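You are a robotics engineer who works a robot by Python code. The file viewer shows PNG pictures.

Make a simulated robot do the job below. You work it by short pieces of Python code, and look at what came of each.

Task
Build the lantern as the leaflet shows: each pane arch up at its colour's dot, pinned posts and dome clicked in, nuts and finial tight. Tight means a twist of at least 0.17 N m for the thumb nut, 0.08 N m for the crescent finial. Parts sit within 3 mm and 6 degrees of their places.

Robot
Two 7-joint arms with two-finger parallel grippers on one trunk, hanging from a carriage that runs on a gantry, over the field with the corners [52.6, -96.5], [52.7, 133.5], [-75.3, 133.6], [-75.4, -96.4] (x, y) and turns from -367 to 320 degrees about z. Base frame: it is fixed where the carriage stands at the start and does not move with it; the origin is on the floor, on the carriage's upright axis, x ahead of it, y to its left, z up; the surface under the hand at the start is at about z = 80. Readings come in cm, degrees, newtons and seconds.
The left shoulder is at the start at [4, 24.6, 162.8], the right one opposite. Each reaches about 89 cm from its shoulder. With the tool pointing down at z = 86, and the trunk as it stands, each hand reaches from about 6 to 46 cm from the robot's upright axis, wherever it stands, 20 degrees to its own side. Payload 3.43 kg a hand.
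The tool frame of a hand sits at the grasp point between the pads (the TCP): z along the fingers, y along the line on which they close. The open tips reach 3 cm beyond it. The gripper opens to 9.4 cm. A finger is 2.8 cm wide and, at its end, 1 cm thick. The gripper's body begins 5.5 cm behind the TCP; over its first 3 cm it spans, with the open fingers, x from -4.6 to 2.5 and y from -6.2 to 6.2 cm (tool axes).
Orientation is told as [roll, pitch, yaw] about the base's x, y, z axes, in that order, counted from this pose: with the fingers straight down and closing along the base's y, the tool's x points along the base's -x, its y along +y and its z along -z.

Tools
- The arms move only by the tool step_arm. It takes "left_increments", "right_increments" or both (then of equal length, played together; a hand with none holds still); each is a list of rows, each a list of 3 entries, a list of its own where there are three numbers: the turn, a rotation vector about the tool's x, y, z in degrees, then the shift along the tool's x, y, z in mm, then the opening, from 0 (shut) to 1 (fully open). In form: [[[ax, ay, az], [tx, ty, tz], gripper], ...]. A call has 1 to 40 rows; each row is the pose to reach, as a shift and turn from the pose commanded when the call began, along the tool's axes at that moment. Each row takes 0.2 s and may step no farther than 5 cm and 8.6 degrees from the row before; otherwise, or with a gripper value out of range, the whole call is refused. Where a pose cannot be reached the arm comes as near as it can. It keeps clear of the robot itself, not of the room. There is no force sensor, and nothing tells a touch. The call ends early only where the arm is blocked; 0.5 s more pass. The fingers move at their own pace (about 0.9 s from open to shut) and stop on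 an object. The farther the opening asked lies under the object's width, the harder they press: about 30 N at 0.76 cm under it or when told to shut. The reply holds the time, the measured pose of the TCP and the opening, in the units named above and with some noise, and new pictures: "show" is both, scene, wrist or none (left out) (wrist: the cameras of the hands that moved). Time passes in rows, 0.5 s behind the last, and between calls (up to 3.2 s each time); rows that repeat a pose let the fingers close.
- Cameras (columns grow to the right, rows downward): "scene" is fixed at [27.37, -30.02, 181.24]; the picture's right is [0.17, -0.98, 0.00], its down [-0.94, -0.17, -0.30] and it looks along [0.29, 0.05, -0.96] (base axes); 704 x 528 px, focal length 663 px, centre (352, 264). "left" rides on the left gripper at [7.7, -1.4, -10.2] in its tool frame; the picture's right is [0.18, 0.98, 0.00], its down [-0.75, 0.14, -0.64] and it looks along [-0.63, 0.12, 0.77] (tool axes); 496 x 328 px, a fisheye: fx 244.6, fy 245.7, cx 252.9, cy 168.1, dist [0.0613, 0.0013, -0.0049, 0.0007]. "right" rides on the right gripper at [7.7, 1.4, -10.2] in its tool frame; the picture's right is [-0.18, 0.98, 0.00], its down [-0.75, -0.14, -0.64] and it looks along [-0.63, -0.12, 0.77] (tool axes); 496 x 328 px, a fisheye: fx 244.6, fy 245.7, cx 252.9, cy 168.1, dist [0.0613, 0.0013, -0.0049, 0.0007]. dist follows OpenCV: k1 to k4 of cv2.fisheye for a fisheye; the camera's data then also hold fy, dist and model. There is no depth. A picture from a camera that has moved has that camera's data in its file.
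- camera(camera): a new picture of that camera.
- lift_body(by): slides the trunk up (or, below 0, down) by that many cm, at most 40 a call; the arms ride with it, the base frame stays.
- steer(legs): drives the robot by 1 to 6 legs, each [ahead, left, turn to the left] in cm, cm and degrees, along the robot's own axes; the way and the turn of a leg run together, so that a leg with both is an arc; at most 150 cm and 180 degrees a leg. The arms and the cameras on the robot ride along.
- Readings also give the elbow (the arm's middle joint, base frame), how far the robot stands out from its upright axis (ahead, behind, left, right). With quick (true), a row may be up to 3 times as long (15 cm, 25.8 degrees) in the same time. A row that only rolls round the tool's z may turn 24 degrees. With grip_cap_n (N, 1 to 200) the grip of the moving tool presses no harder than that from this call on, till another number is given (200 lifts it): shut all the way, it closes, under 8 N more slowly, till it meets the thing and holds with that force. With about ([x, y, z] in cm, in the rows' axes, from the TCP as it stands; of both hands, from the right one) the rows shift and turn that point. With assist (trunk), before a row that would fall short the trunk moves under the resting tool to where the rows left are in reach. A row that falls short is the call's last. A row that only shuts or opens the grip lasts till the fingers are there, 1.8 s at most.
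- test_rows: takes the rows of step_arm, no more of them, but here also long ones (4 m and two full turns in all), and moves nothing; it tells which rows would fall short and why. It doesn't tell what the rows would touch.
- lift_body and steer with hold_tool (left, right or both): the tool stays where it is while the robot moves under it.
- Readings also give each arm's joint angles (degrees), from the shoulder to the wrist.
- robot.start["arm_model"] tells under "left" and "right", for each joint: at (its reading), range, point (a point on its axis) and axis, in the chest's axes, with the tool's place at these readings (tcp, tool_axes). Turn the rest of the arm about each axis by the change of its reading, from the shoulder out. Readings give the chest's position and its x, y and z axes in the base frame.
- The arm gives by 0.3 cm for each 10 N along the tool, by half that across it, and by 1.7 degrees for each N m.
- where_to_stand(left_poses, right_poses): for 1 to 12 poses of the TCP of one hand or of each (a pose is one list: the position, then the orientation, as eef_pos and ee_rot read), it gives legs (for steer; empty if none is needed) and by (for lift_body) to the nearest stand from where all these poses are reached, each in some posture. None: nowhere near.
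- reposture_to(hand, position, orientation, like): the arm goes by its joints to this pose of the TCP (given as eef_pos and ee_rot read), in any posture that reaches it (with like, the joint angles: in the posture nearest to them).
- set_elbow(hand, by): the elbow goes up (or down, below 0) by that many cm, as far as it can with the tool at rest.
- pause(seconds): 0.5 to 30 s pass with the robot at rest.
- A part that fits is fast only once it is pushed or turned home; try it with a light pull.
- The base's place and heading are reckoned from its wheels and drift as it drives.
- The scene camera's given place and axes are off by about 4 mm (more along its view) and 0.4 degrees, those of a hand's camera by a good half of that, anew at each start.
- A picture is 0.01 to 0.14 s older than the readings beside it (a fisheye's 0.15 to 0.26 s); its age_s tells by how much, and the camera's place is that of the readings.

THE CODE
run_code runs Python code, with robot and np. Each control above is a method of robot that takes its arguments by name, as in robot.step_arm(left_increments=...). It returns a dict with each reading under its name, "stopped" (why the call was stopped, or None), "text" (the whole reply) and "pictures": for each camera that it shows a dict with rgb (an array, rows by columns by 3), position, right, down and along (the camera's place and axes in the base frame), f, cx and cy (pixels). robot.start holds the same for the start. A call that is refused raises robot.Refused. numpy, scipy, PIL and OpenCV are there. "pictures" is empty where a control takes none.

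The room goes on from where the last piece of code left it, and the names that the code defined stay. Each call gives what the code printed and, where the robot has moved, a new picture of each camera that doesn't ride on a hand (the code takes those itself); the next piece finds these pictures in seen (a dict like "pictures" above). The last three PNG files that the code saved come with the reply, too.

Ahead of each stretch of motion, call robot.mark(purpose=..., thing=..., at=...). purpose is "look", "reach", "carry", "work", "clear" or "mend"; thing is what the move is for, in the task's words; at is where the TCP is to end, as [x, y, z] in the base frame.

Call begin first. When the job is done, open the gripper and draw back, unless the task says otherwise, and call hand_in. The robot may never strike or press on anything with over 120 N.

Request:
begin()

```text
The code runs in /workdir/runs/start0.
time_s: 0.0
left_eef_pos: [45.44, 9.47, 115.41]
left_ee_rot: [0.1, 0.1, 0.0]
left_finger_gap: 9.38
left_joint angles: [7.8, -3.1, -19.2, 93.9, -1.8, -102.3, 21.2]
left_elbow: [11.51, 21.81, 129.62]
right_eef_pos: [39.79, -30.88, 112.42]
right_ee_rot: [-0.1, 0.0, 0.0]
right_finger_gap: 9.4
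right_joint angles: [-5.0, -0.8, 9.7, 104.3, 0.5, -99.2, -10.2]
right_elbow: [4.15, -24.82, 128.84]
trunk travel left (down, up): [-78.1, 0.0]
robot x, y, heading: [-0.11, -0.23, 0.1]
stands out: [50.3, 9.4, 30.7, 37.1]
chest position: [-0.1, -0.03, 162.82]
chest axes: [[1.0, 0.0, 0.0], [0.0, 1.0, 0.0], [0.0, 0.0, 1.0]]
at 0 s; pictures: scene
```

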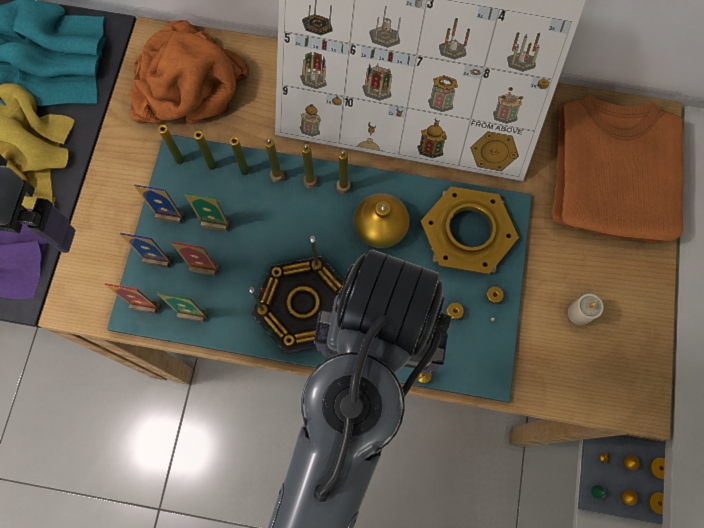

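```python
import numpy as np, cv2, json
from PIL import Image
print(robot.start.keys())
for k,v in robot.start.items():
    if k not in('pictures',): print(k, v)
def save(p,name,scale=1,crop=None):
    im=p['rgb'] if isinstance(p,dict) else p
    if crop: im=im[crop[1]:crop[3],crop[0]:crop[2]]
    im=cv2.resize(np.ascontiguousarray(im),None,fx=scale,fy=scale,interpolation=cv2.INTER_CUBIC)
    Image.fromarray(im).save(name)
s=robot.camera(camera='scene'); print(s.keys()); 
S0=s['pictures']['scene']
print({k:v for k,v in S0.items() if k!='rgb'})
L0=robot.camera(camera='left')['pictures']['left']; R0=robot.camera(camera='right')['pictures']['right']
print({k:v for k,v in R0.items() if k!='rgb'})
save(S0,'a.png',4,(260,0,600,190)); save(L0,'b.png',2); save(R0,'c.png',2.5)
```

```text
dict_keys(['stopped', 'text', 'time_s', 'left_eef_pos', 'left_ee_rot', 'left_finger_gap', 'left_joint angles', 'left_elbow', 'right_eef_pos', 'right_ee_rot', 'right_finger_gap', 'right_joint angles', 'right_elbow', 'trunk travel left (down, up)', 'robot x, y, heading', 'stands out', 'chest position', 'chest axes', 'pictures', 'arm_model'])
stopped None
text time_s: 0.0
left_eef_pos: [45.44, 9.47, 115.41]
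left_ee_rot: [0.1, 0.1, 0.0]
left_finger_gap: 9.38
left_joint angles: [7.8, -3.1, -19.2, 93.9, -1.8, -102.3, 21.2]
left_elbow: [11.51, 21.81, 129.62]
right_eef_pos: [39.79, -30.88, 112.42]
right_ee_rot: [-0.1, 0.0, 0.0]
right_finger_gap: 9.4
right_joint angles: [-5.0, -0.8, 9.7, 104.3, 0.5, -99.2, -10.2]
right_elbow: [4.15, -24.82, 128.84]
trunk travel left (down, up): [-78.1, 0.0]
robot x, y, heading: [-0.11, -0.23, 0.1]
stands out: [50.3, 9.4, 30.7, 37.1]
chest position: [-0.1, -0.03, 162.82]
chest axes: [[1.0, 0.0, 0.0], [0.0, 1.0, 0.0], [0.0, 0.0, 1.0]]
time_s 0.0
left_eef_pos [45.44, 9.47, 115.41]
left_ee_rot [0.1, 0.1, 0.0]
left_finger_gap 9.38
left_joint angles [7.8, -3.1, -19.2, 93.9, -1.8, -102.3, 21.2]
left_elbow [11.51, 21.81, 129.62]
right_eef_pos [39.79, -30.88, 112.42]
right_ee_rot [-0.1, 0.0, 0.0]
right_finger_gap 9.4
right_joint angles [-5.0, -0.8, 9.7, 104.3, 0.5, -99.2, -10.2]
right_elbow [4.15, -24.82, 128.84]
trunk travel left (down, up) [-78.1, 0.0]
robot x, y, heading [-0.11, -0.23, 0.1]
stands out [50.3, 9.4, 30.7, 37.1]
chest position [-0.1, -0.03, 162.82]
chest axes [[1.0, 0.0, 0.0], [0.0, 1.0, 0.0], [0.0, 0.0, 1.0]]
arm_model {'left': {'at': [7.81, -3.14, -19.24, 93.9, -1.76, -102.3, 21.19], 'range': [[-66.0, 170.0], [-23.0, 147.0], [-147.0, 147.0], [2.0, 144.0], [-84.0, 84.0], [-115.0, 115.0], [-172.0, 172.0]], 'point': [[4.0, 17.32, 0.0], [4.0, 24.62, 0.0], [5.38, 24.06, -10.05], [11.51, 21.73, -33.06], [38.22, 12.31, -30.08], [45.34, 9.54, -28.42], [45.34, 9.54, -33.92]], 'axis': [[0.0, -1.0, 0.0], [0.9907, 0.0, 0.1358], [-0.1356, 0.0548, 0.9892], [-0.3335, -0.9427, 0.0065], [-0.1987, 0.077, 0.977], [-0.3616, -0.9323, 0.0], [0.0, 0.0, 1.0]], 'slides': [False, False, False, False, False, False, False], 'tcp': [45.34, 9.54, -47.42], 'tool_axes':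 [[-1.0, 0.0001, 0.0], [0.0001, 1.0, 0.0], [0.0, 0.0, -1.0]]}, 'right': {'at': [-5.01, -0.79, 9.74, 104.25, 0.45, -99.19, -10.21], 'range': [[-66.0, 170.0], [-23.0, 147.0], [-147.0, 147.0], [2.0, 144.0], [-84.0, 84.0], [-115.0, 115.0], [-172.0, 172.0]], 'point': [[4.0, -17.32, 0.0], [4.0, -24.62, 0.0], [3.11, -24.48, -10.12], [4.11, -24.68, -34.02], [32.14, -29.5, -32.59], [39.73, -30.87, -31.34], [39.73, -30.87, -36.84]], 'axis': [[0.0, -1.0, 0.0], [-0.9962, 0.0, 0.0873], [-0.0873, 0.0138, -0.9961], [-0.1697, -0.9855, 0.0013], [0.1571, -0.0283, -0.9872], [-0.1773, -0.9842, 0.0], [0.0, 0.0, -1.0]], 'slides': [False, False, False, False, False, False, False], 'tcp': [39.73, -30.87, -50.34], 'tool_axes': [[-1.0, 0.0, 0.0], [0.0, 1.0, 0.0], [0.0, 0.0, -1.0]]}}
dict_keys(['stopped', 'text', 'taken', 'pictures'])
{'position': array([ 27.37, -30.02, 181.24]), 'right': array([ 0.1747, -0.9846,  0.    ]), 'down': array([-0.9405, -0.1669, -0.2961]), 'along': array([ 0.2915,  0.0517, -0.9552]), 'f': 663.2, 'cx': 352.0, 'cy': 264.0, 'age_s': 0.04}
{'position': array([ 32.01, -29.33, 122.6 ]), 'right': array([ 1.840e-01,  9.829e-01, -3.000e-04]), 'down': array([ 0.7536, -0.1409,  0.642 ]), 'along': array([ 0.631 , -0.1183, -0.7667]), 'f': 244.6, 'cx': 252.9, 'cy': 168.1, 'fy': 245.7, 'dist': array([ 0.0613,  0.0013, -0.0049,  0.0007]), 'model': 'fisheye', 'age_s': 0.233}
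at 0 s; pictures: a.png, b.png, c.png
```

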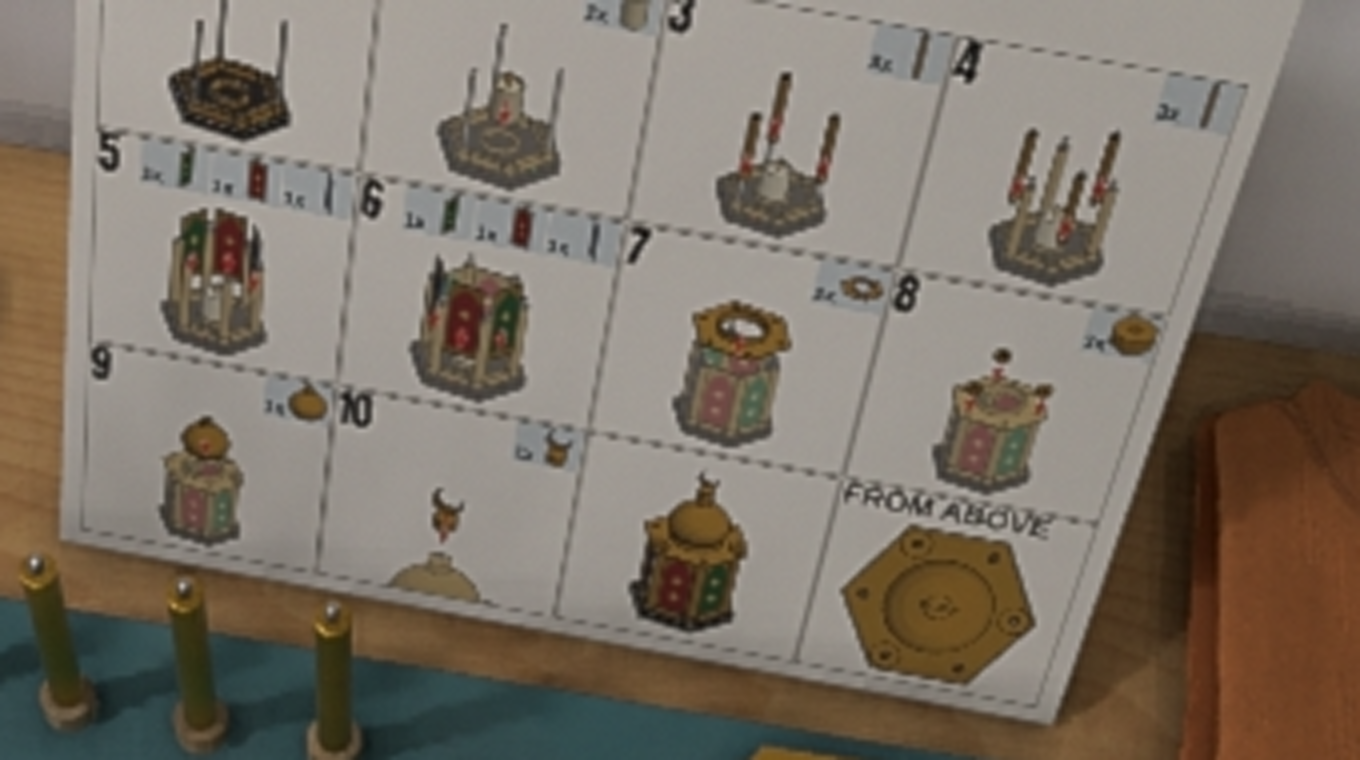

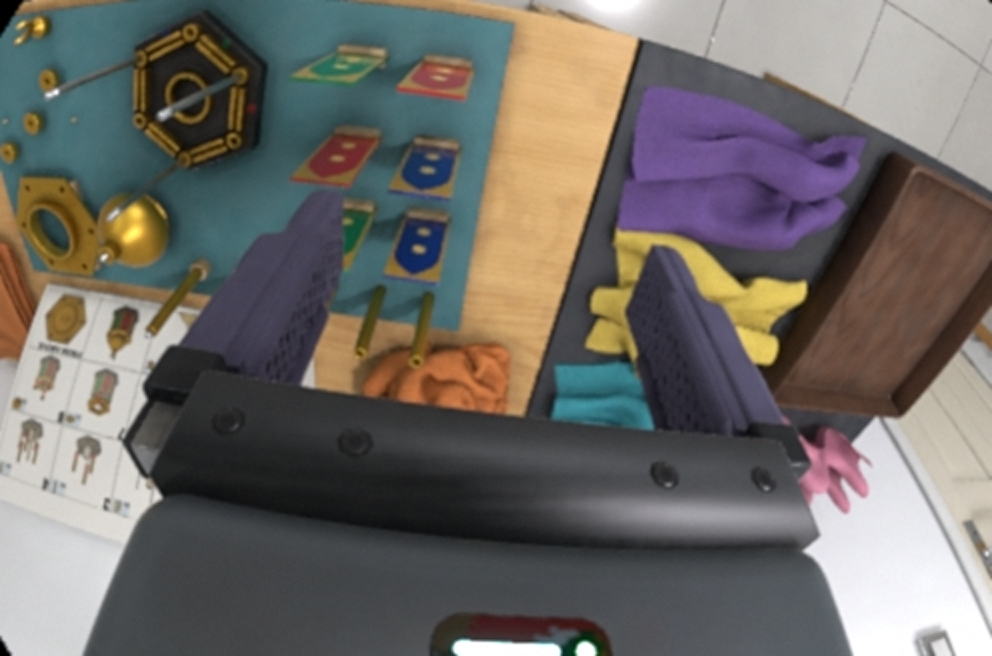

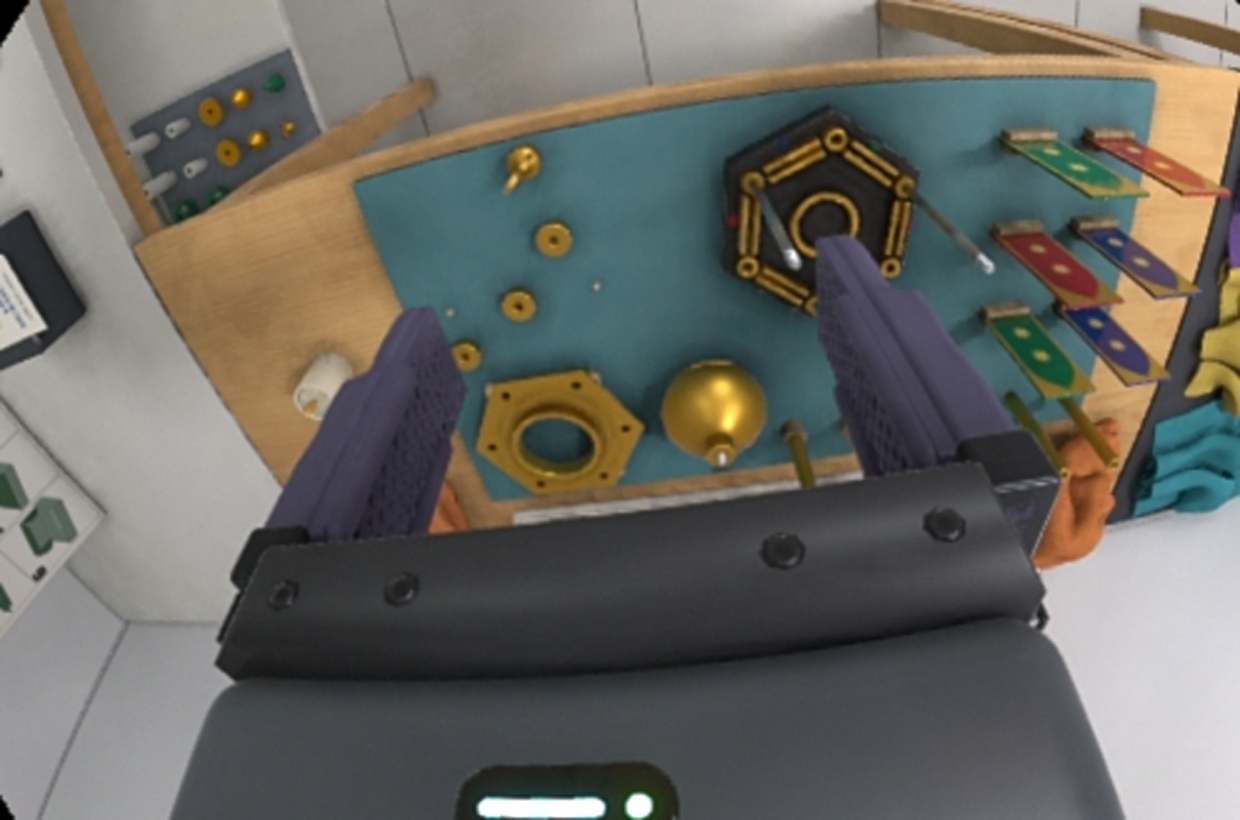

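```python
def grab(cam,n=6):
    ps=[robot.camera(camera=cam)['pictures'][cam] for i in range(n)]
    p=dict(ps[-1]); p['rgb']=np.clip(np.mean([q['rgb'].astype(float) for q in ps],0)+.5,0,255).astype(np.uint8)
    for k in('position','right','down','along'): p[k]=np.mean([q[k] for q in ps],0)
    return p
S0=grab('scene',10); L0=grab('left',8); R0=grab('right',8)
print(np.abs(robot.camera(camera='scene')['pictures']['scene']['rgb'].astype(int)-S0['rgb']).mean())
save(S0,'a.png',5,(90,100,370,360)); save(S0,'b.png',5,(330,160,620,400)); save(S0,'c.png',7,(270,0,450,160))
```

```text
0.5991484446740128
at 0 s; pictures: a.png, b.png, c.png
```

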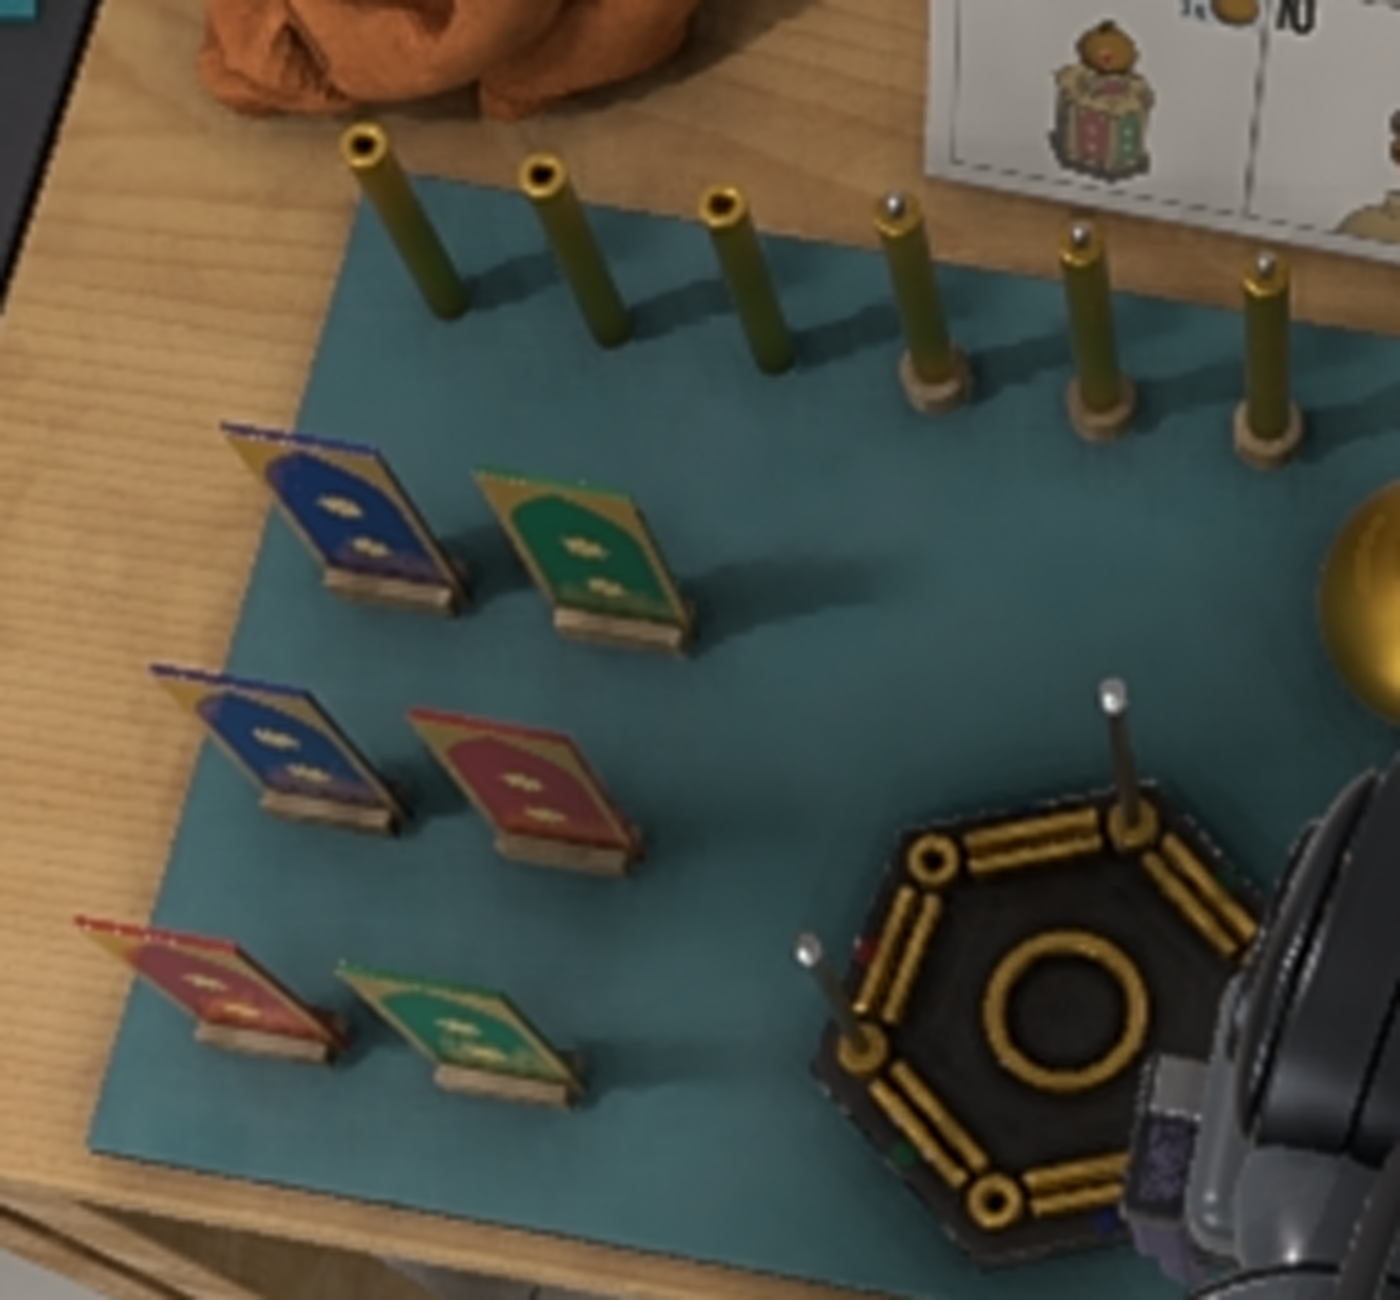

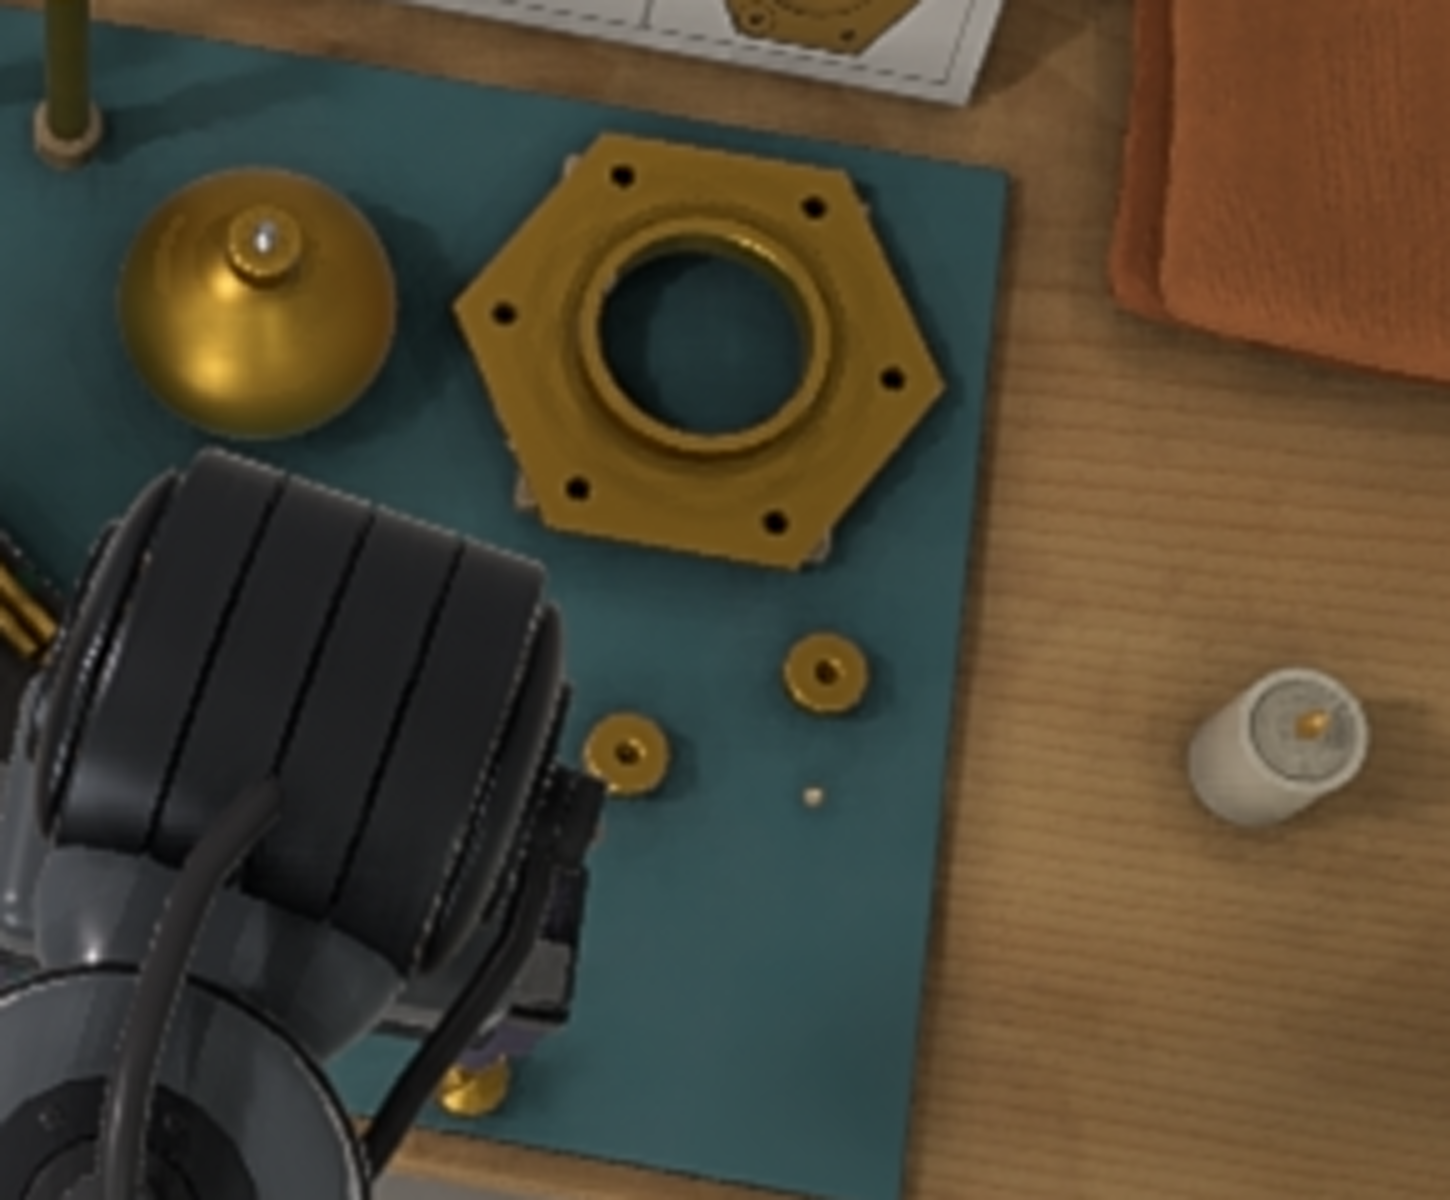

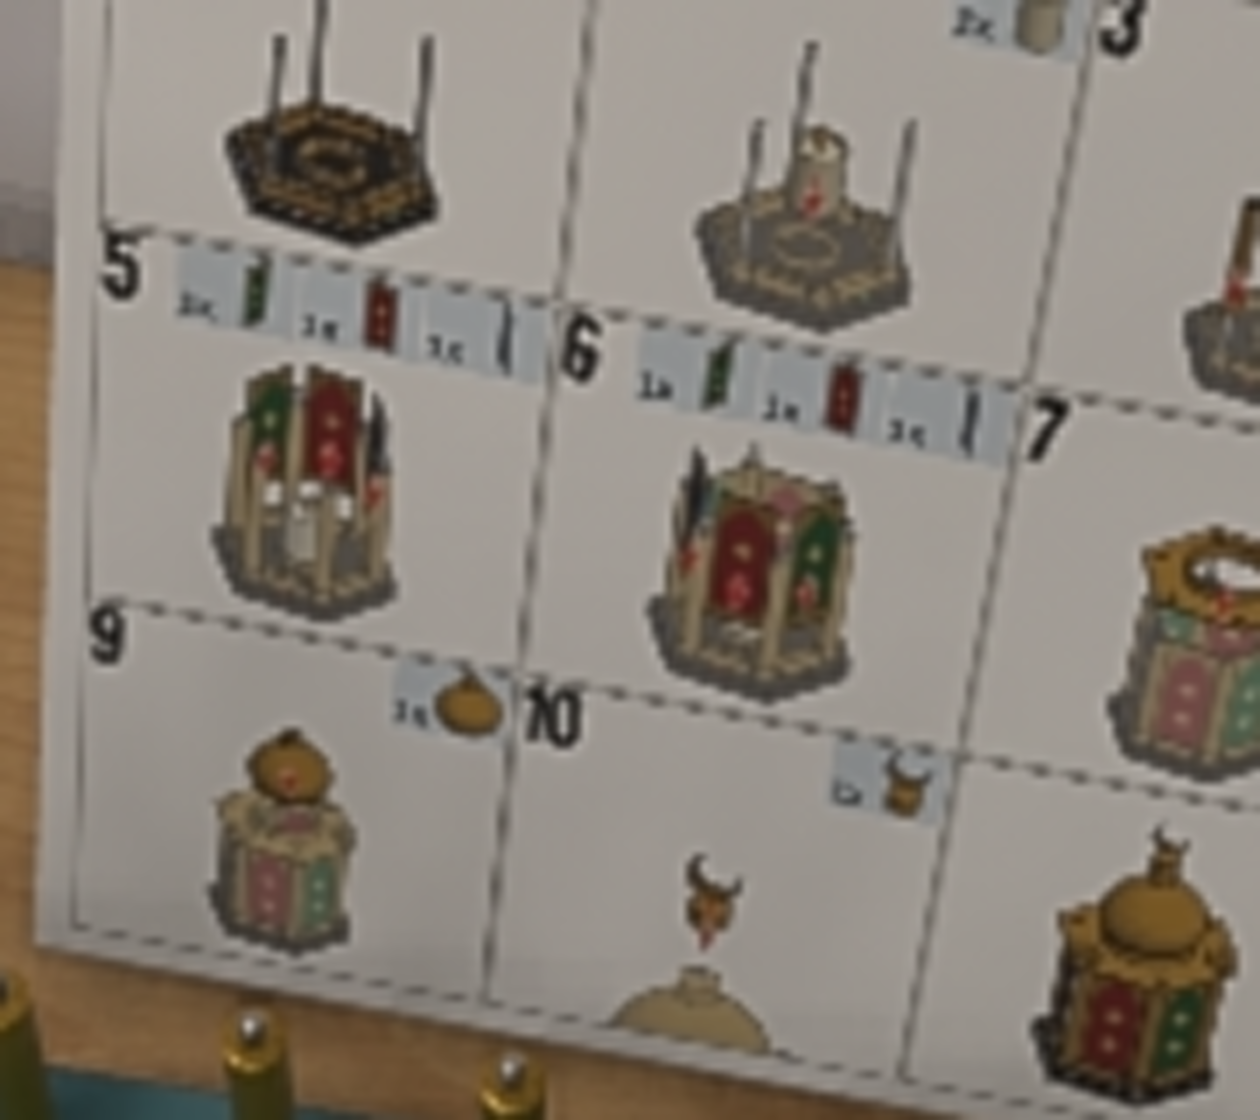

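```python
save(L0,'a.png',5,(0,0,260,270)); save(R0,'b.png',4.5,(170,30,496,215)); save(S0,'c.png',7,(410,0,600,185))
```

```text
at 0 s; pictures: a.png, b.png, c.png
```

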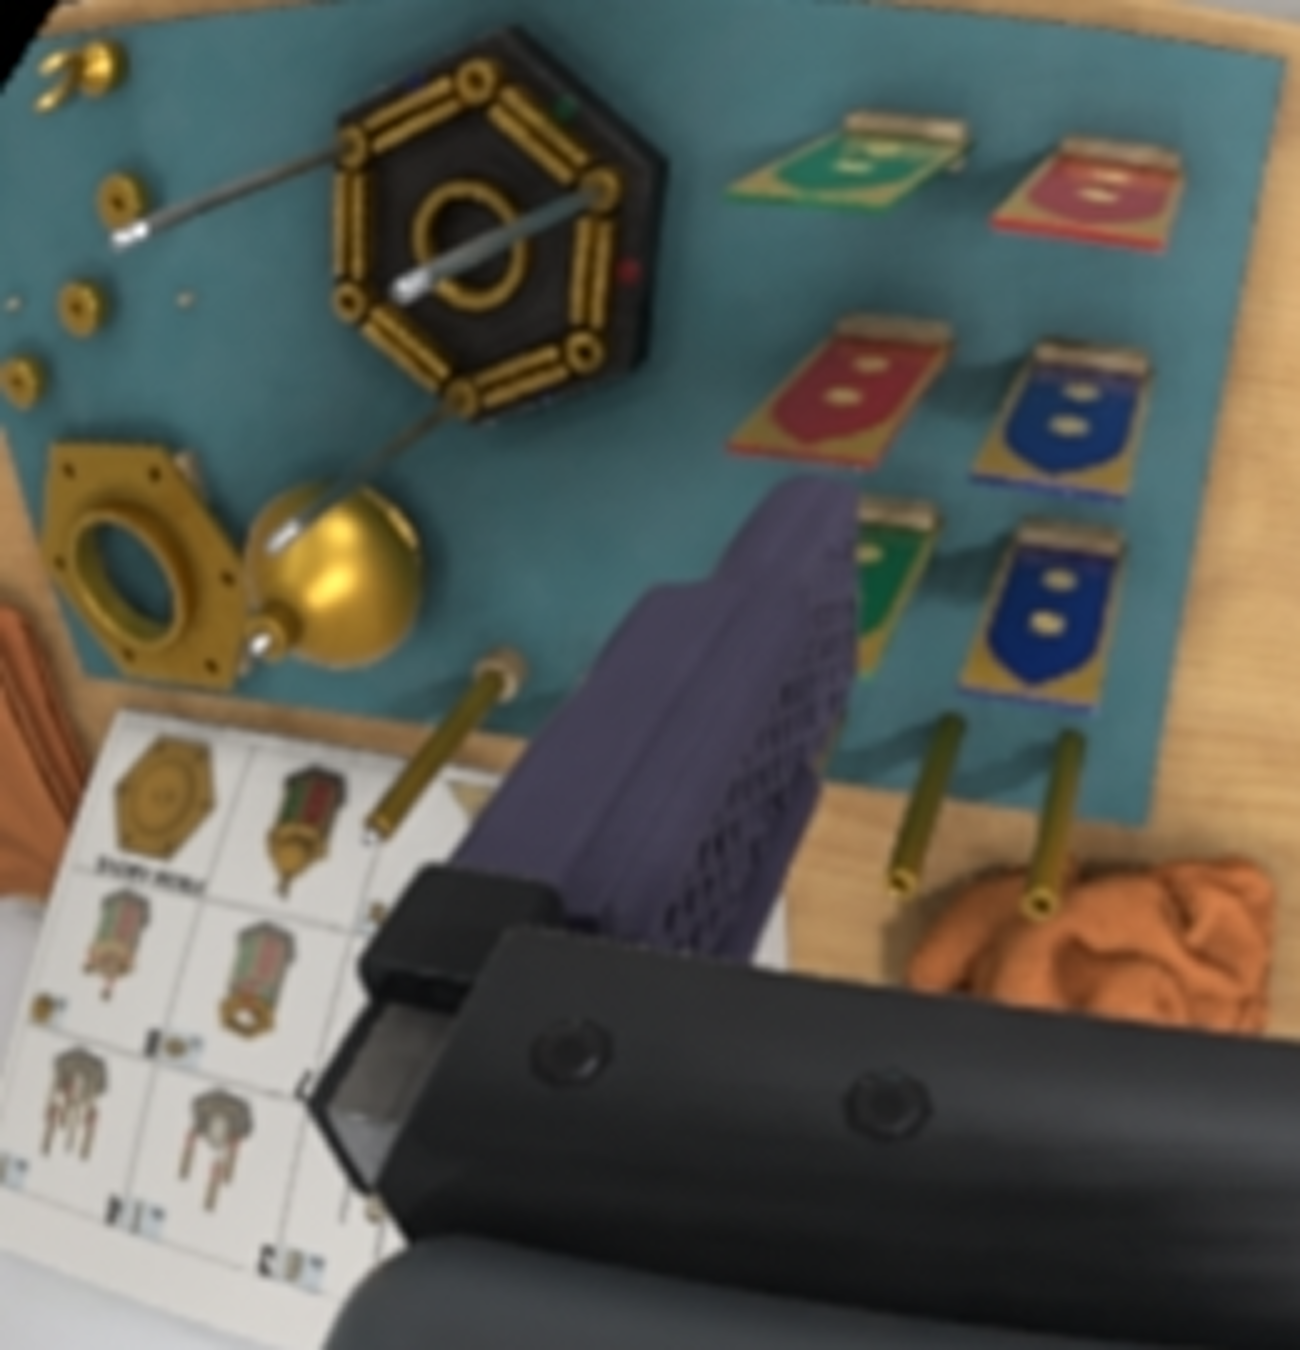

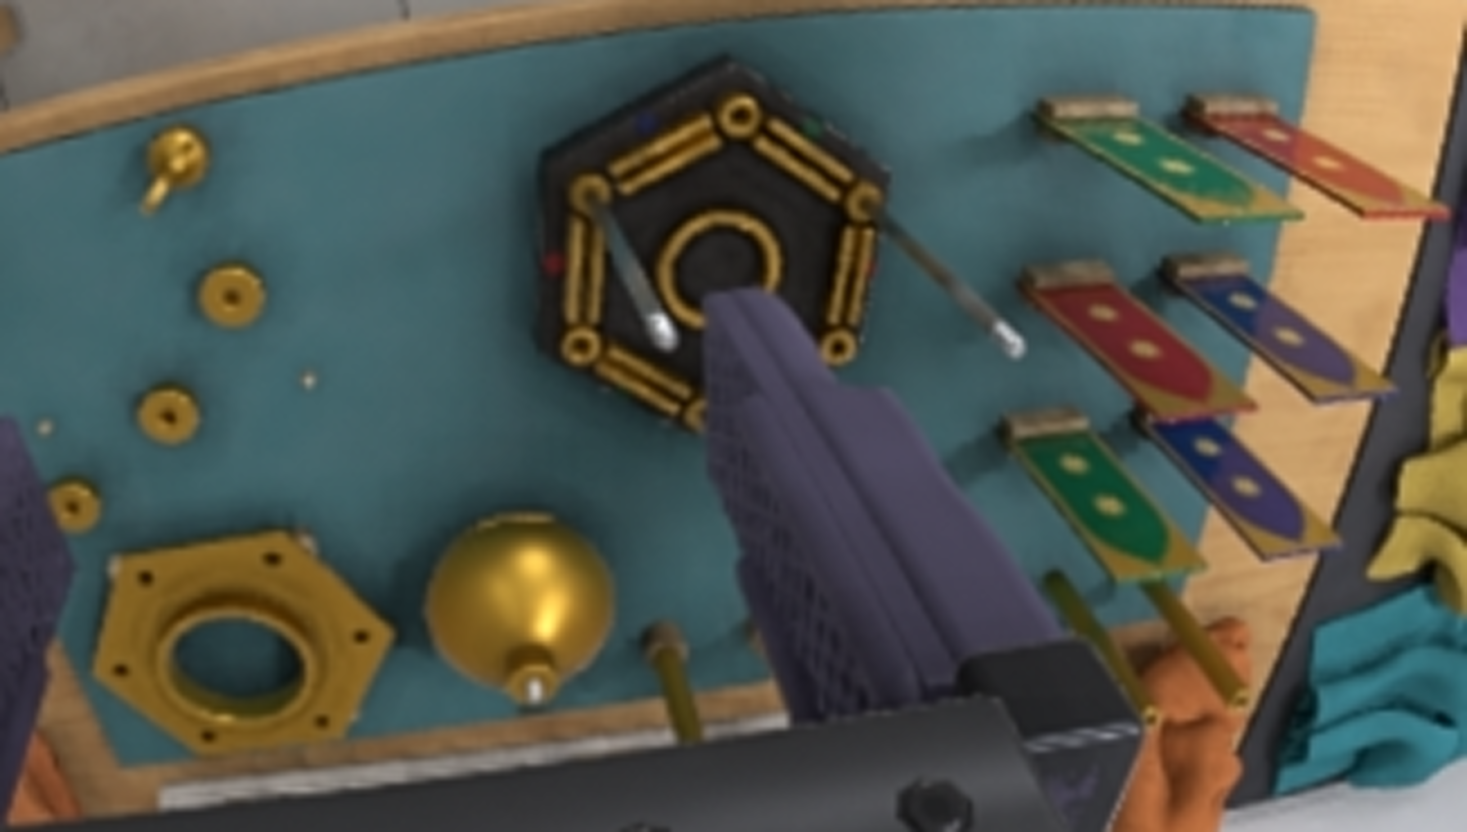

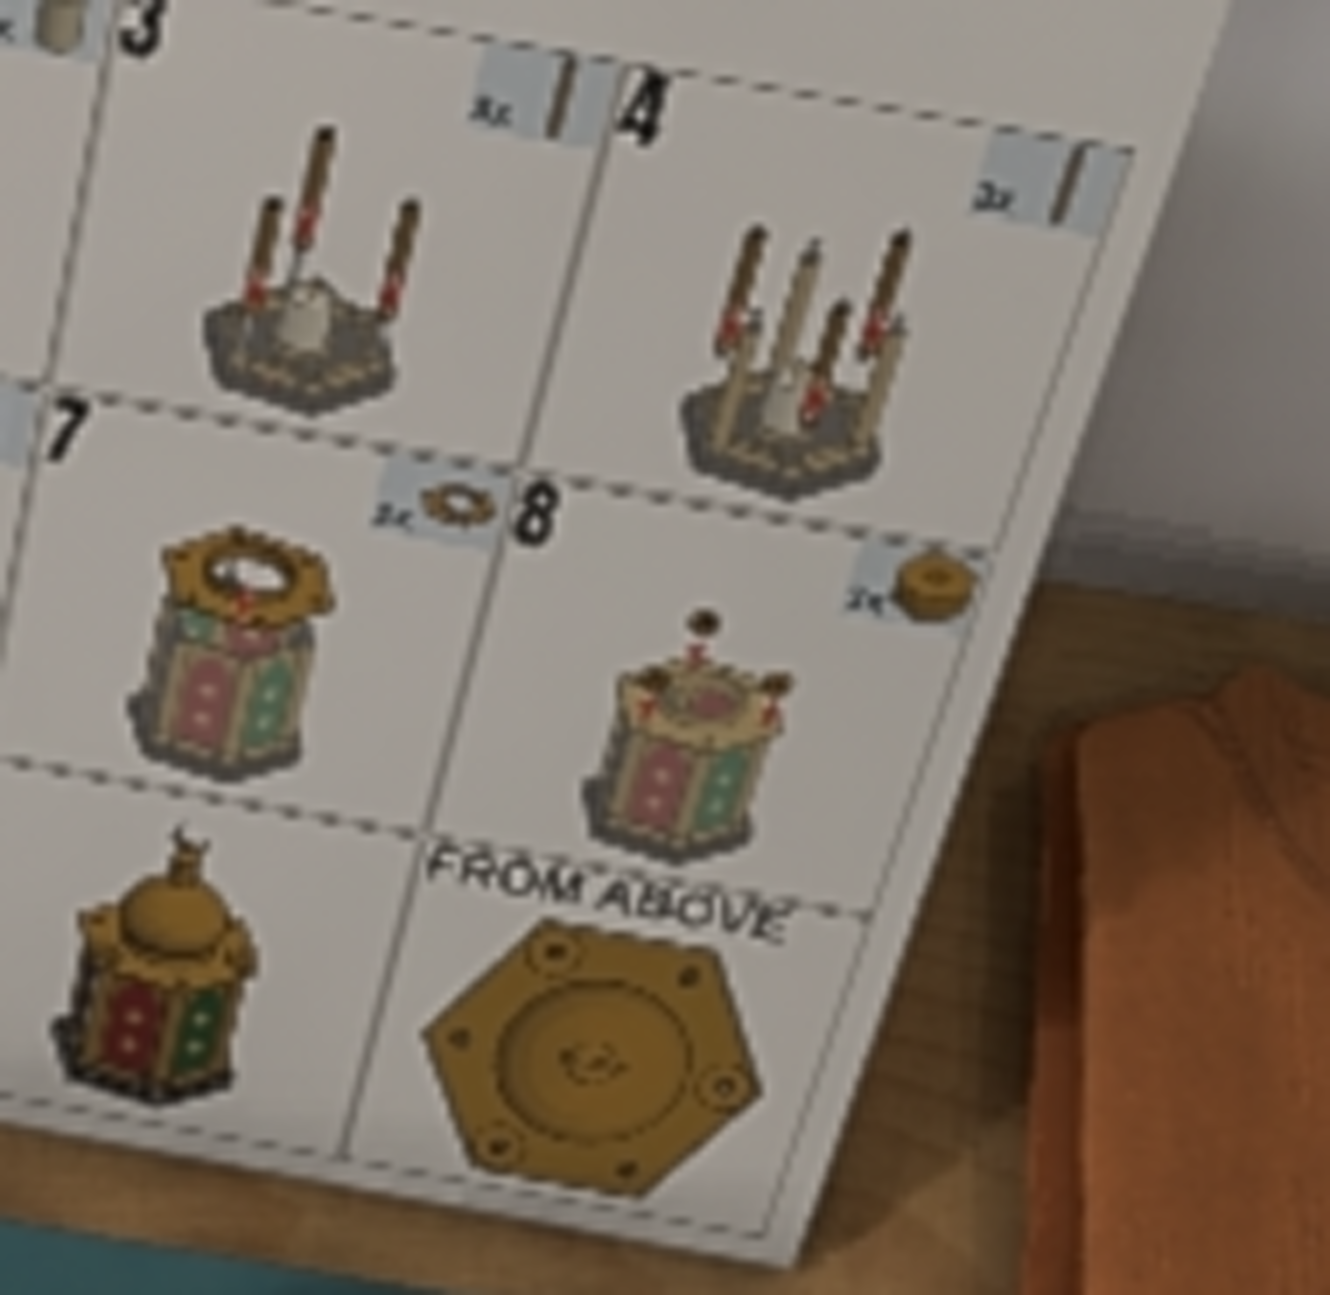

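```python
from scipy.spatial.transform import Rotation as Rot
from scipy.optimize import least_squares
np.set_printoptions(precision=2,suppress=True,linewidth=160)
def camR(p):
    M=np.array([p['right'],p['down'],p['along']],float).T
    u,s,vt=np.linalg.svd(M); return u@vt
def proj(p,X):
    X=np.atleast_2d(np.asarray(X,float)); c=(X-p['position'])@camR(p)
    if 'dist' in p:
        r=np.hypot(c[:,0],c[:,1]); th=np.arctan2(r,c[:,2]); k=p['dist']
        td=th*(1+k[0]*th**2+k[1]*th**4+k[2]*th**6+k[3]*th**8); s=td/np.maximum(r,1e-9)
        return np.c_[p['f']*c[:,0]*s+p['cx'],p['fy']*c[:,1]*s+p['cy']]
    return np.c_[p['f']*c[:,0]/c[:,2]+p['cx'],p['f']*c[:,1]/c[:,2]+p['cy']]
def ray(p,uv):
    u,v=uv
    if 'dist' in p:
        x=(u-p['cx'])/p['f'];y=(v-p['cy'])/p['fy'];td=np.hypot(x,y);th=td;k=p['dist']
        for i in range(20): th=td/(1+k[0]*th**2+k[1]*th**4+k[2]*th**6+k[3]*th**8)
        c=np.array([x/td*np.sin(th),y/td*np.sin(th),np.cos(th)])
    else:
        c=np.array([(u-p['cx'])/p['f'],(v-p['cy'])/p['f'],1]);c/=np.linalg.norm(c)
    return camR(p)@c
def onz(p,uv,z):
    d=ray(p,uv);return p['position']+d*(z-p['position'][2])/d[2]
def tri(obs):
    A=np.zeros((3,3));b=np.zeros(3)
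    for p,uv in obs:
        d=ray(p,uv);M=np.eye(3)-np.outer(d,d);A+=M;b+=M@p['position']
    X=np.linalg.solve(A,b)
    return X,[np.round(proj(p,X)[0]-uv,1).tolist() for p,uv in obs]
def un(x,y,x0,y0,s): return np.array([x0+(x+.5)/s-.5,y0+(y+.5)/s-.5])
sa=lambda x,y:(S0,un(x,y,90,100,5)); sb=lambda x,y:(S0,un(x,y,330,160,5)); la=lambda x,y:(L0,un(x,y,0,0,5)); ra=lambda x,y:(R0,un(x,y,170,30,4.5))
O={
'sockN':[sa(994,1200),la(476,80),ra(738,116)],
'sockFL':[sa(933,860),la(583,351),ra(839,346)],
'sockFR':[la(348,300),ra(581,346)],
'rodLb':[sa(862,1048),la(598,190),ra(863,202)],
'rodFb':[sa(1132,825),la(462,397)],
'rodRb':[la(353,147),ra(590,191)],
'rodLt':[sa(807,946),la(402,291),ra(1016,348)],
'rodFt':[sa(1113,690),la(274,543)],
'rodRt':[la(118,241),ra(664,341)],
'ring':[sa(1065,1010),la(470,245),ra(720,268)],
'sl1t':[sa(364,145),la(1040,903),ra(1241,701)],
'sl2t':[sa(542,175),la(903,882),ra(1151,716)],
'pp3t':[sa(1266,263),la(372,838)],
'nutA':[sb(826,672),la(18,382),ra(73,507)],
'nutB':[sb(627,752),la(81,308),ra(168,415)],
'nutC':[la(120,201),ra(231,297)],
'crumb':[sb(813,796),la(12,303),ra(44,427)],
'crumb2':[la(185,299),ra(308,380)],
'dometip':[sb(265,235),la(255,648),ra(535,695)],
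'h1':[sb(504,313),la(228,578),ra(361,636)],
'h2':[sb(577,488),la(154,473),ra(272,558)],
'h3':[sb(775,523),la(68,470),ra(146,578)],
'h4':[sb(892,378),la(60,563),ra(121,670)],
'h5':[sb(814,206),la(129,655),ra(208,736)],
'h6':[sb(623,175),la(210,665),ra(321,721)],
'g1a':[sa(338,965),la(726,194),ra(1200,219)],
'g1b':[sa(500,990),la(886,208),ra(1302,214)],
'r1a':[sa(76,920),la(1165,244),ra(1450,212)],
'r1b':[sa(235,945),la(993,222),ra(1364,213)],
'r2a':[sa(408,714),la(873,465),ra(1256,406)],
'r2b':[sa(566,737),la(728,451),ra(1152,422)],
'b2a':[sa(150,668),la(1122,494),ra(1396,388)],
'b2b':[sa(305,692),la(973,477),ra(1310,400)],
'b3a':[sa(221,427),la(1097,707),ra(1338,543)],
'b3b':[sa(375,451),la(960,688),ra(1262,558)],
'g3a':[sa(475,472),ra(1203,568)],
'g3b':[sa(628,495),ra(1117,580)],
'matNL':[sa(88,1148),la(1287,60),ra(1314,10)],
'matFL':[sa(367,168),la(1145,825)],
'matFR':[sb(1008,172),ra(120,770)],
}
O['g1a'],O['g1b']=[sa(338,965),la(886,208),ra(1302,214)],[sa(500,990),la(726,194),ra(1200,219)]
for k,o in O.items():
    X,e=tri(o);print(k,X,e)
```

```text
sockN [ 43.42 -18.12  84.53] [[3.0, 2.8], [0.8, 0.5], [2.8, 1.4]]
sockFL [ 53.2  -14.21  84.57] [[3.0, 3.5], [1.3, 0.5], [2.0, 2.1]]
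sockFR [ 51.49 -24.95  84.41] [[0.1, -0.6], [-0.0, 0.7]]
rodLb [ 47.21 -13.34  84.48] [[3.3, 3.0], [1.2, 0.4], [2.5, 1.7]]
rodFb [ 55.29 -19.54  85.33] [[-0.0, 2.0], [0.2, 1.6]]
rodRb [ 45.55 -24.04  84.16] [[0.2, -1.0], [-0.0, 1.1]]
rodLt [ 47.27 -13.3   96.39] [[2.8, 2.5], [1.5, 0.4], [2.3, 1.8]]
rodFt [ 55.46 -19.62  96.98] [[0.2, 2.6], [0.4, 2.2]]
rodRt [ 45.62 -24.09  96.31] [[0.2, -0.6], [-0.0, 0.8]]
ring [ 49.43 -18.97  84.19] [[2.7, 3.2], [1.0, 0.2], [2.2, 2.1]]
sl1t [70.06  5.8  91.96] [[4.4, 4.3], [2.8, 1.5], [0.7, 1.6]]
sl2t [70.    0.43 91.9 ] [[3.5, 4.4], [2.6, 1.2], [0.6, 2.0]]
pp3t [ 69.69 -21.29  94.75] [[0.8, 3.0], [0.7, 2.2]]
nutA [ 55.78 -47.08  83.54] [[0.5, 3.2], [0.6, 0.2], [0.7, 2.1]]
nutB [ 52.34 -41.55  83.33] [[1.0, 3.1], [0.4, 0.2], [1.3, 1.9]]
nutC [ 47.56 -37.86  83.22] [[0.1, -0.4], [0.0, 0.5]]
crumb [ 52.17 -47.3   82.63] [[0.6, 3.0], [0.4, -0.0], [0.9, 2.1]]
crumb2 [ 52.21 -35.91  82.21] [[0.2, -0.6], [0.0, 0.8]]
dometip [ 64.19 -28.39  90.25] [[2.1, 3.4], [1.2, 0.1], [1.4, 2.2]]
h1 [ 65.63 -36.04  83.3 ] [[1.7, 3.8], [1.0, 0.3], [1.2, 2.1]]
h2 [ 60.27 -39.03  83.43] [[1.5, 3.7], [0.7, 0.3], [1.3, 2.1]]
h3 [ 60.25 -45.07  83.5 ] [[0.9, 3.2], [0.7, -0.0], [0.8, 2.2]]
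h4 [ 65.63 -48.19  83.33] [[1.1, 3.5], [0.8, -0.0], [0.9, 2.2]]
h5 [ 70.97 -45.22  83.24] [[1.5, 3.8], [1.0, 0.2], [0.9, 2.1]]
h6 [ 70.9  -39.15  83.29] [[1.9, 4.1], [1.1, 0.3], [1.1, 2.2]]
g1a [45.16 -0.37 93.12] [[4.4, 3.6], [2.7, 1.1], [2.5, 2.1]]
g1b [45.17 -4.87 93.2 ] [[3.8, 3.9], [2.3, 1.2], [2.6, 2.3]]
r1a [45.16  7.07 93.1 ] [[4.5, 3.4], [3.0, 1.4], [1.8, 1.8]]
r1b [45.19  2.54 93.15] [[4.5, 3.7], [2.9, 1.1], [2.2, 2.2]]
r2a [52.58 -0.41 93.13] [[4.3, 3.3], [2.7, 0.8], [2.0, 2.0]]
r2b [52.75 -4.95 93.01] [[4.7, 3.2], [2.4, 0.9], [2.7, 1.6]]
b2a [52.55  7.01 93.02] [[5.0, 4.2], [3.4, 1.6], [1.6, 2.1]]
b2b [52.73  2.58 92.88] [[5.1, 3.8], [3.1, 1.3], [2.1, 1.9]]
b3a [60.2   7.12 92.75] [[5.2, 3.9], [3.3, 1.4], [1.4, 1.7]]
b3b [60.13  2.56 92.97] [[4.4, 4.0], [2.8, 1.5], [1.4, 1.8]]
g3a [61.34  0.92 91.02] [[0.9, -0.6], [0.6, -0.6]]
g3b [61.34 -3.62 91.  ] [[0.3, -0.2], [0.2, -0.2]]
matNL [40.74  9.63 81.29] [[4.8, 2.8], [2.4, 0.8], [2.0, 1.4]]
matFL [73.48  9.38 83.  ] [[2.5, 4.3], [1.5, 3.1]]
matFR [ 74.83 -51.79  80.64] [[2.0, 1.6], [1.6, 0.5]]
at 0 s; pictures: none, as the robot has not moved
```

```python
np.set_printoptions(precision=3,suppress=True,linewidth=160)
for i in range(4):
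    r=robot.camera(camera='right');p=r['pictures']['right'];print(p['position'],p['right'],p['along'],r['text'],r['taken'])
print(L0['position'],L0['right'],L0['down'],L0['along'])
print([m for m in dir(robot) if not m.startswith('_')])
AM=robot.start['arm_model']
R00=np.diag([-1.,1,-1])
def Rrpy(rpy): return Rot.from_euler('xyz',rpy,degrees=True).as_matrix()@R00
def rpy_of(R): return Rot.from_matrix(R@R00.T).as_euler('xyz',degrees=True)
def fk(h,q,chest=(0,0,0),full=False):
    m=AM[h];R=np.eye(3);t=np.zeros(3);pts=[]
    for i in range(7):
        a=np.array(m['axis'][i]);a/=np.linalg.norm(a);p=np.array(m['point'][i])
        pts.append(R@p+t+chest)
        Ri=Rot.from_rotvec(a*np.radians(q[i]-m['at'][i])).as_matrix()
        t=R@(p-Ri@p)+t;R=R@Ri
    P=R@np.array(m['tcp'])+t+chest;T=R@np.array(m['tool_axes']).T
    return (P,T,pts) if full else (P,T)
def ik(h,P,R,chest,q0=None,w=0.002):
    m=AM[h];rg=np.array(m['range']);q0=np.array(m['at'] if q0 is None else q0)
    def f(q):
        p,T=fk(h,q,chest);return np.r_[p-P,Rot.from_matrix(T.T@R).as_rotvec()*30,w*(q-q0)]
    s=least_squares(f,np.clip(q0,rg[:,0]+1,rg[:,1]-1),bounds=(rg[:,0],rg[:,1]))
    return s.x,np.linalg.norm(s.fun[:6])
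print(onz(S0,un(1300,725,330,160,5),87),onz(S0,un(1252,765,330,160,5),81))
for ch in [(10,-19,135),(15,-19,140),(20,-19,145),(20,-19,140)]:
    print(ch)
    for h,P,y in [('left',(70,6,92),0),('left',(70,-21,94),0),('left',(70,-21,106),0),('left',(49,-19,96),0),('left',(49,-19,112),0),('left',(45,5,94),-90),('right',(52,-58,87),0),('right',(65,-42,86),0),('right',(70,-21,94),0),('right',(49,-19,112),0),('right',(42,-37,85),0),('right',(70,6,92),0)]:
        q,e=ik(h,np.array(P),Rrpy([0,0,y]),np.array(ch));print('  ',h,P,np.round(q),round(e,2))
```

```text
[ 32.01 -29.33 122.6 ] [ 0.184  0.983 -0.   ] [ 0.631 -0.118 -0.767] taken 
[ 32.01 -29.33 122.6 ] [ 0.184  0.983 -0.   ] [ 0.631 -0.118 -0.767] taken 
[ 32.01 -29.33 122.6 ] [ 0.184  0.983 -0.   ] [ 0.631 -0.118 -0.767] taken 
[ 32.01 -29.33 122.6 ] [ 0.184  0.983 -0.   ] [ 0.631 -0.118 -0.767] taken 
[ 37.53   7.96 125.65] [-0.184  0.983 -0.001] [0.753 0.142 0.642] [ 0.631  0.117 -0.767]
['Refused', 'start']
[ 56.082 -60.158  87.   ] [ 56.375 -60.703  81.   ]
(10, -19, 135)
   left (70, 6, 92) [  31.   -0.    2.   70.   -7. -101.    5.] 0.0
   left (70, -21, 94) [ 41. -17. -19.  51.   1. -95.  25.] 0.0
   left (70, -21, 106) [  45.  -18.  -18.   64.    1. -112.   25.] 0.0
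   left (49, -19, 96) [   8.   -6.  -35.  106.   -0. -115.   35.] 0.3
   left (49, -19, 112) [  10.   -7.  -34.  118.    0. -115.   35.] 10.7
   left (45, 5, 94) [  -9.  -11.   10.  124.  -23. -115.  -80.] 0.0
   right (52, -58, 87) [   3.    1.   21.  100.   -1. -102.  -20.] 0.0
   right (65, -42, 86) [ 20.  -1.  -3.  75.   4. -96.  -1.] 0.0
   right (70, -21, 94) [ 38. -14. -19.  58.   9. -98.  14.] 0.0
   right (49, -19, 112) [  10.   -7.  -34.  118.   -0. -115.   35.] 10.7
   right (42, -37, 85) [-17.   5. -14. 116.   3. -98.  11.] 0.0
   right (70, 6, 92) [ 51. -23. -38.  33. -45. -67.  87.] 10.79
(15, -19, 140)
   left (70, 6, 92) [ 21.  -0.   2.  77.  -8. -98.   5.] 0.0
   left (70, -21, 94) [ 30. -15. -24.  61.   1. -94.  26.] 0.0
   left (70, -21, 106) [  34.  -16.  -23.   75.    1. -111.   27.] 0.0
   left (49, -19, 96) [   1.   -0.  -39.  108.    0. -109.   39.] 0.0
   left (49, -19, 112) [   2.   -2.  -39.  124.    0. -115.   39.] 8.07
   left (45, 5, 94) [ -20.  -12.   11.  125.  -29. -105.  -76.] 0.0
   right (52, -58, 87) [ -5.  -3.  24. 101.  -3. -95. -21.] 0.0
   right (65, -42, 86) [ 12.  -0.  -3.  79.   4. -91.  -2.] 0.0
   right (70, -21, 94) [ 28. -12. -23.  66.  10. -96.  16.] 0.0
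   right (49, -19, 112) [   2.   -2.  -39.  124.   -0. -115.   39.] 8.07
   right (42, -37, 85) [-25.   8. -17. 114.   8. -88.  10.] 0.0
   right (70, 6, 92) [ 45. -23. -42.  36. -40. -67.  86.] 9.2
(20, -19, 145)
   left (70, 6, 92) [ 12.   0.   2.  81.  -9. -93.   6.] 0.0
   left (70, -21, 94) [ 22. -12. -28.  66.   2. -91.  28.] 0.0
   left (70, -21, 106) [  24.  -13.  -28.   82.    1. -109.   29.] 0.0
   left (49, -19, 96) [  -5.    5.  -45.  108.    2. -101.   43.] 0.0
   left (49, -19, 112) [  -3.    3.  -44.  127.    0. -115.   45.] 4.99
   left (45, 5, 94) [-28. -11.  14. 123. -42. -94. -65.] 0.0
   right (52, -58, 87) [-11.  -6.  28.  99.  -6. -87. -22.] 0.0
   right (65, -42, 86) [  4.  -1.  -3.  81.   5. -85.  -3.] 0.0
   right (70, -21, 94) [ 19.  -9. -27.  71.  12. -93.  16.] 0.0
   right (49, -19, 112) [  -3.    3.  -44.  127.   -0. -115.   45.] 4.99
   right (42, -37, 85) [-31.   7. -18. 110.  15. -78.   4.] 0.0
   right (70, 6, 92) [ 38. -23. -47.  37. -34. -67.  83.] 7.94
(20, -19, 140)
   left (70, 6, 92) [  12.   -1.    3.   89.   -7. -101.    4.] 0.0
   left (70, -21, 94) [ 22. -12. -28.  74.   2. -99.  29.] 0.0
   left (70, -21, 106) [  26.  -14.  -27.   86.   -0. -115.   30.] 0.47
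   left (49, -19, 96) [  -4.    4.  -44.  115.   -0. -109.   45.] 0.0
   left (49, -19, 112) [  -3.    3.  -44.  131.    0. -115.   45.] 8.26
   left (45, 5, 94) [ -30.  -12.   10.  132.  -27. -101.  -78.] 0.0
   right (52, -58, 87) [-12.  -7.  28. 108.  -3. -94. -25.] 0.0
   right (65, -42, 86) [  3.   0.  -3.  90.   4. -93.  -1.] 0.0
   right (70, -21, 94) [  20.   -9.  -27.   79.    9. -100.   19.] 0.0
   right (49, -19, 112) [  -3.    3.  -44.  131.   -0. -115.   45.] 8.26
   right (42, -37, 85) [-32.  12. -20. 119.  11. -85.  12.] 0.0
   right (70, 6, 92) [ 41. -23. -45.  41. -44. -70.  92.] 7.38
at 0 s; pictures: none, as the robot has not moved
```

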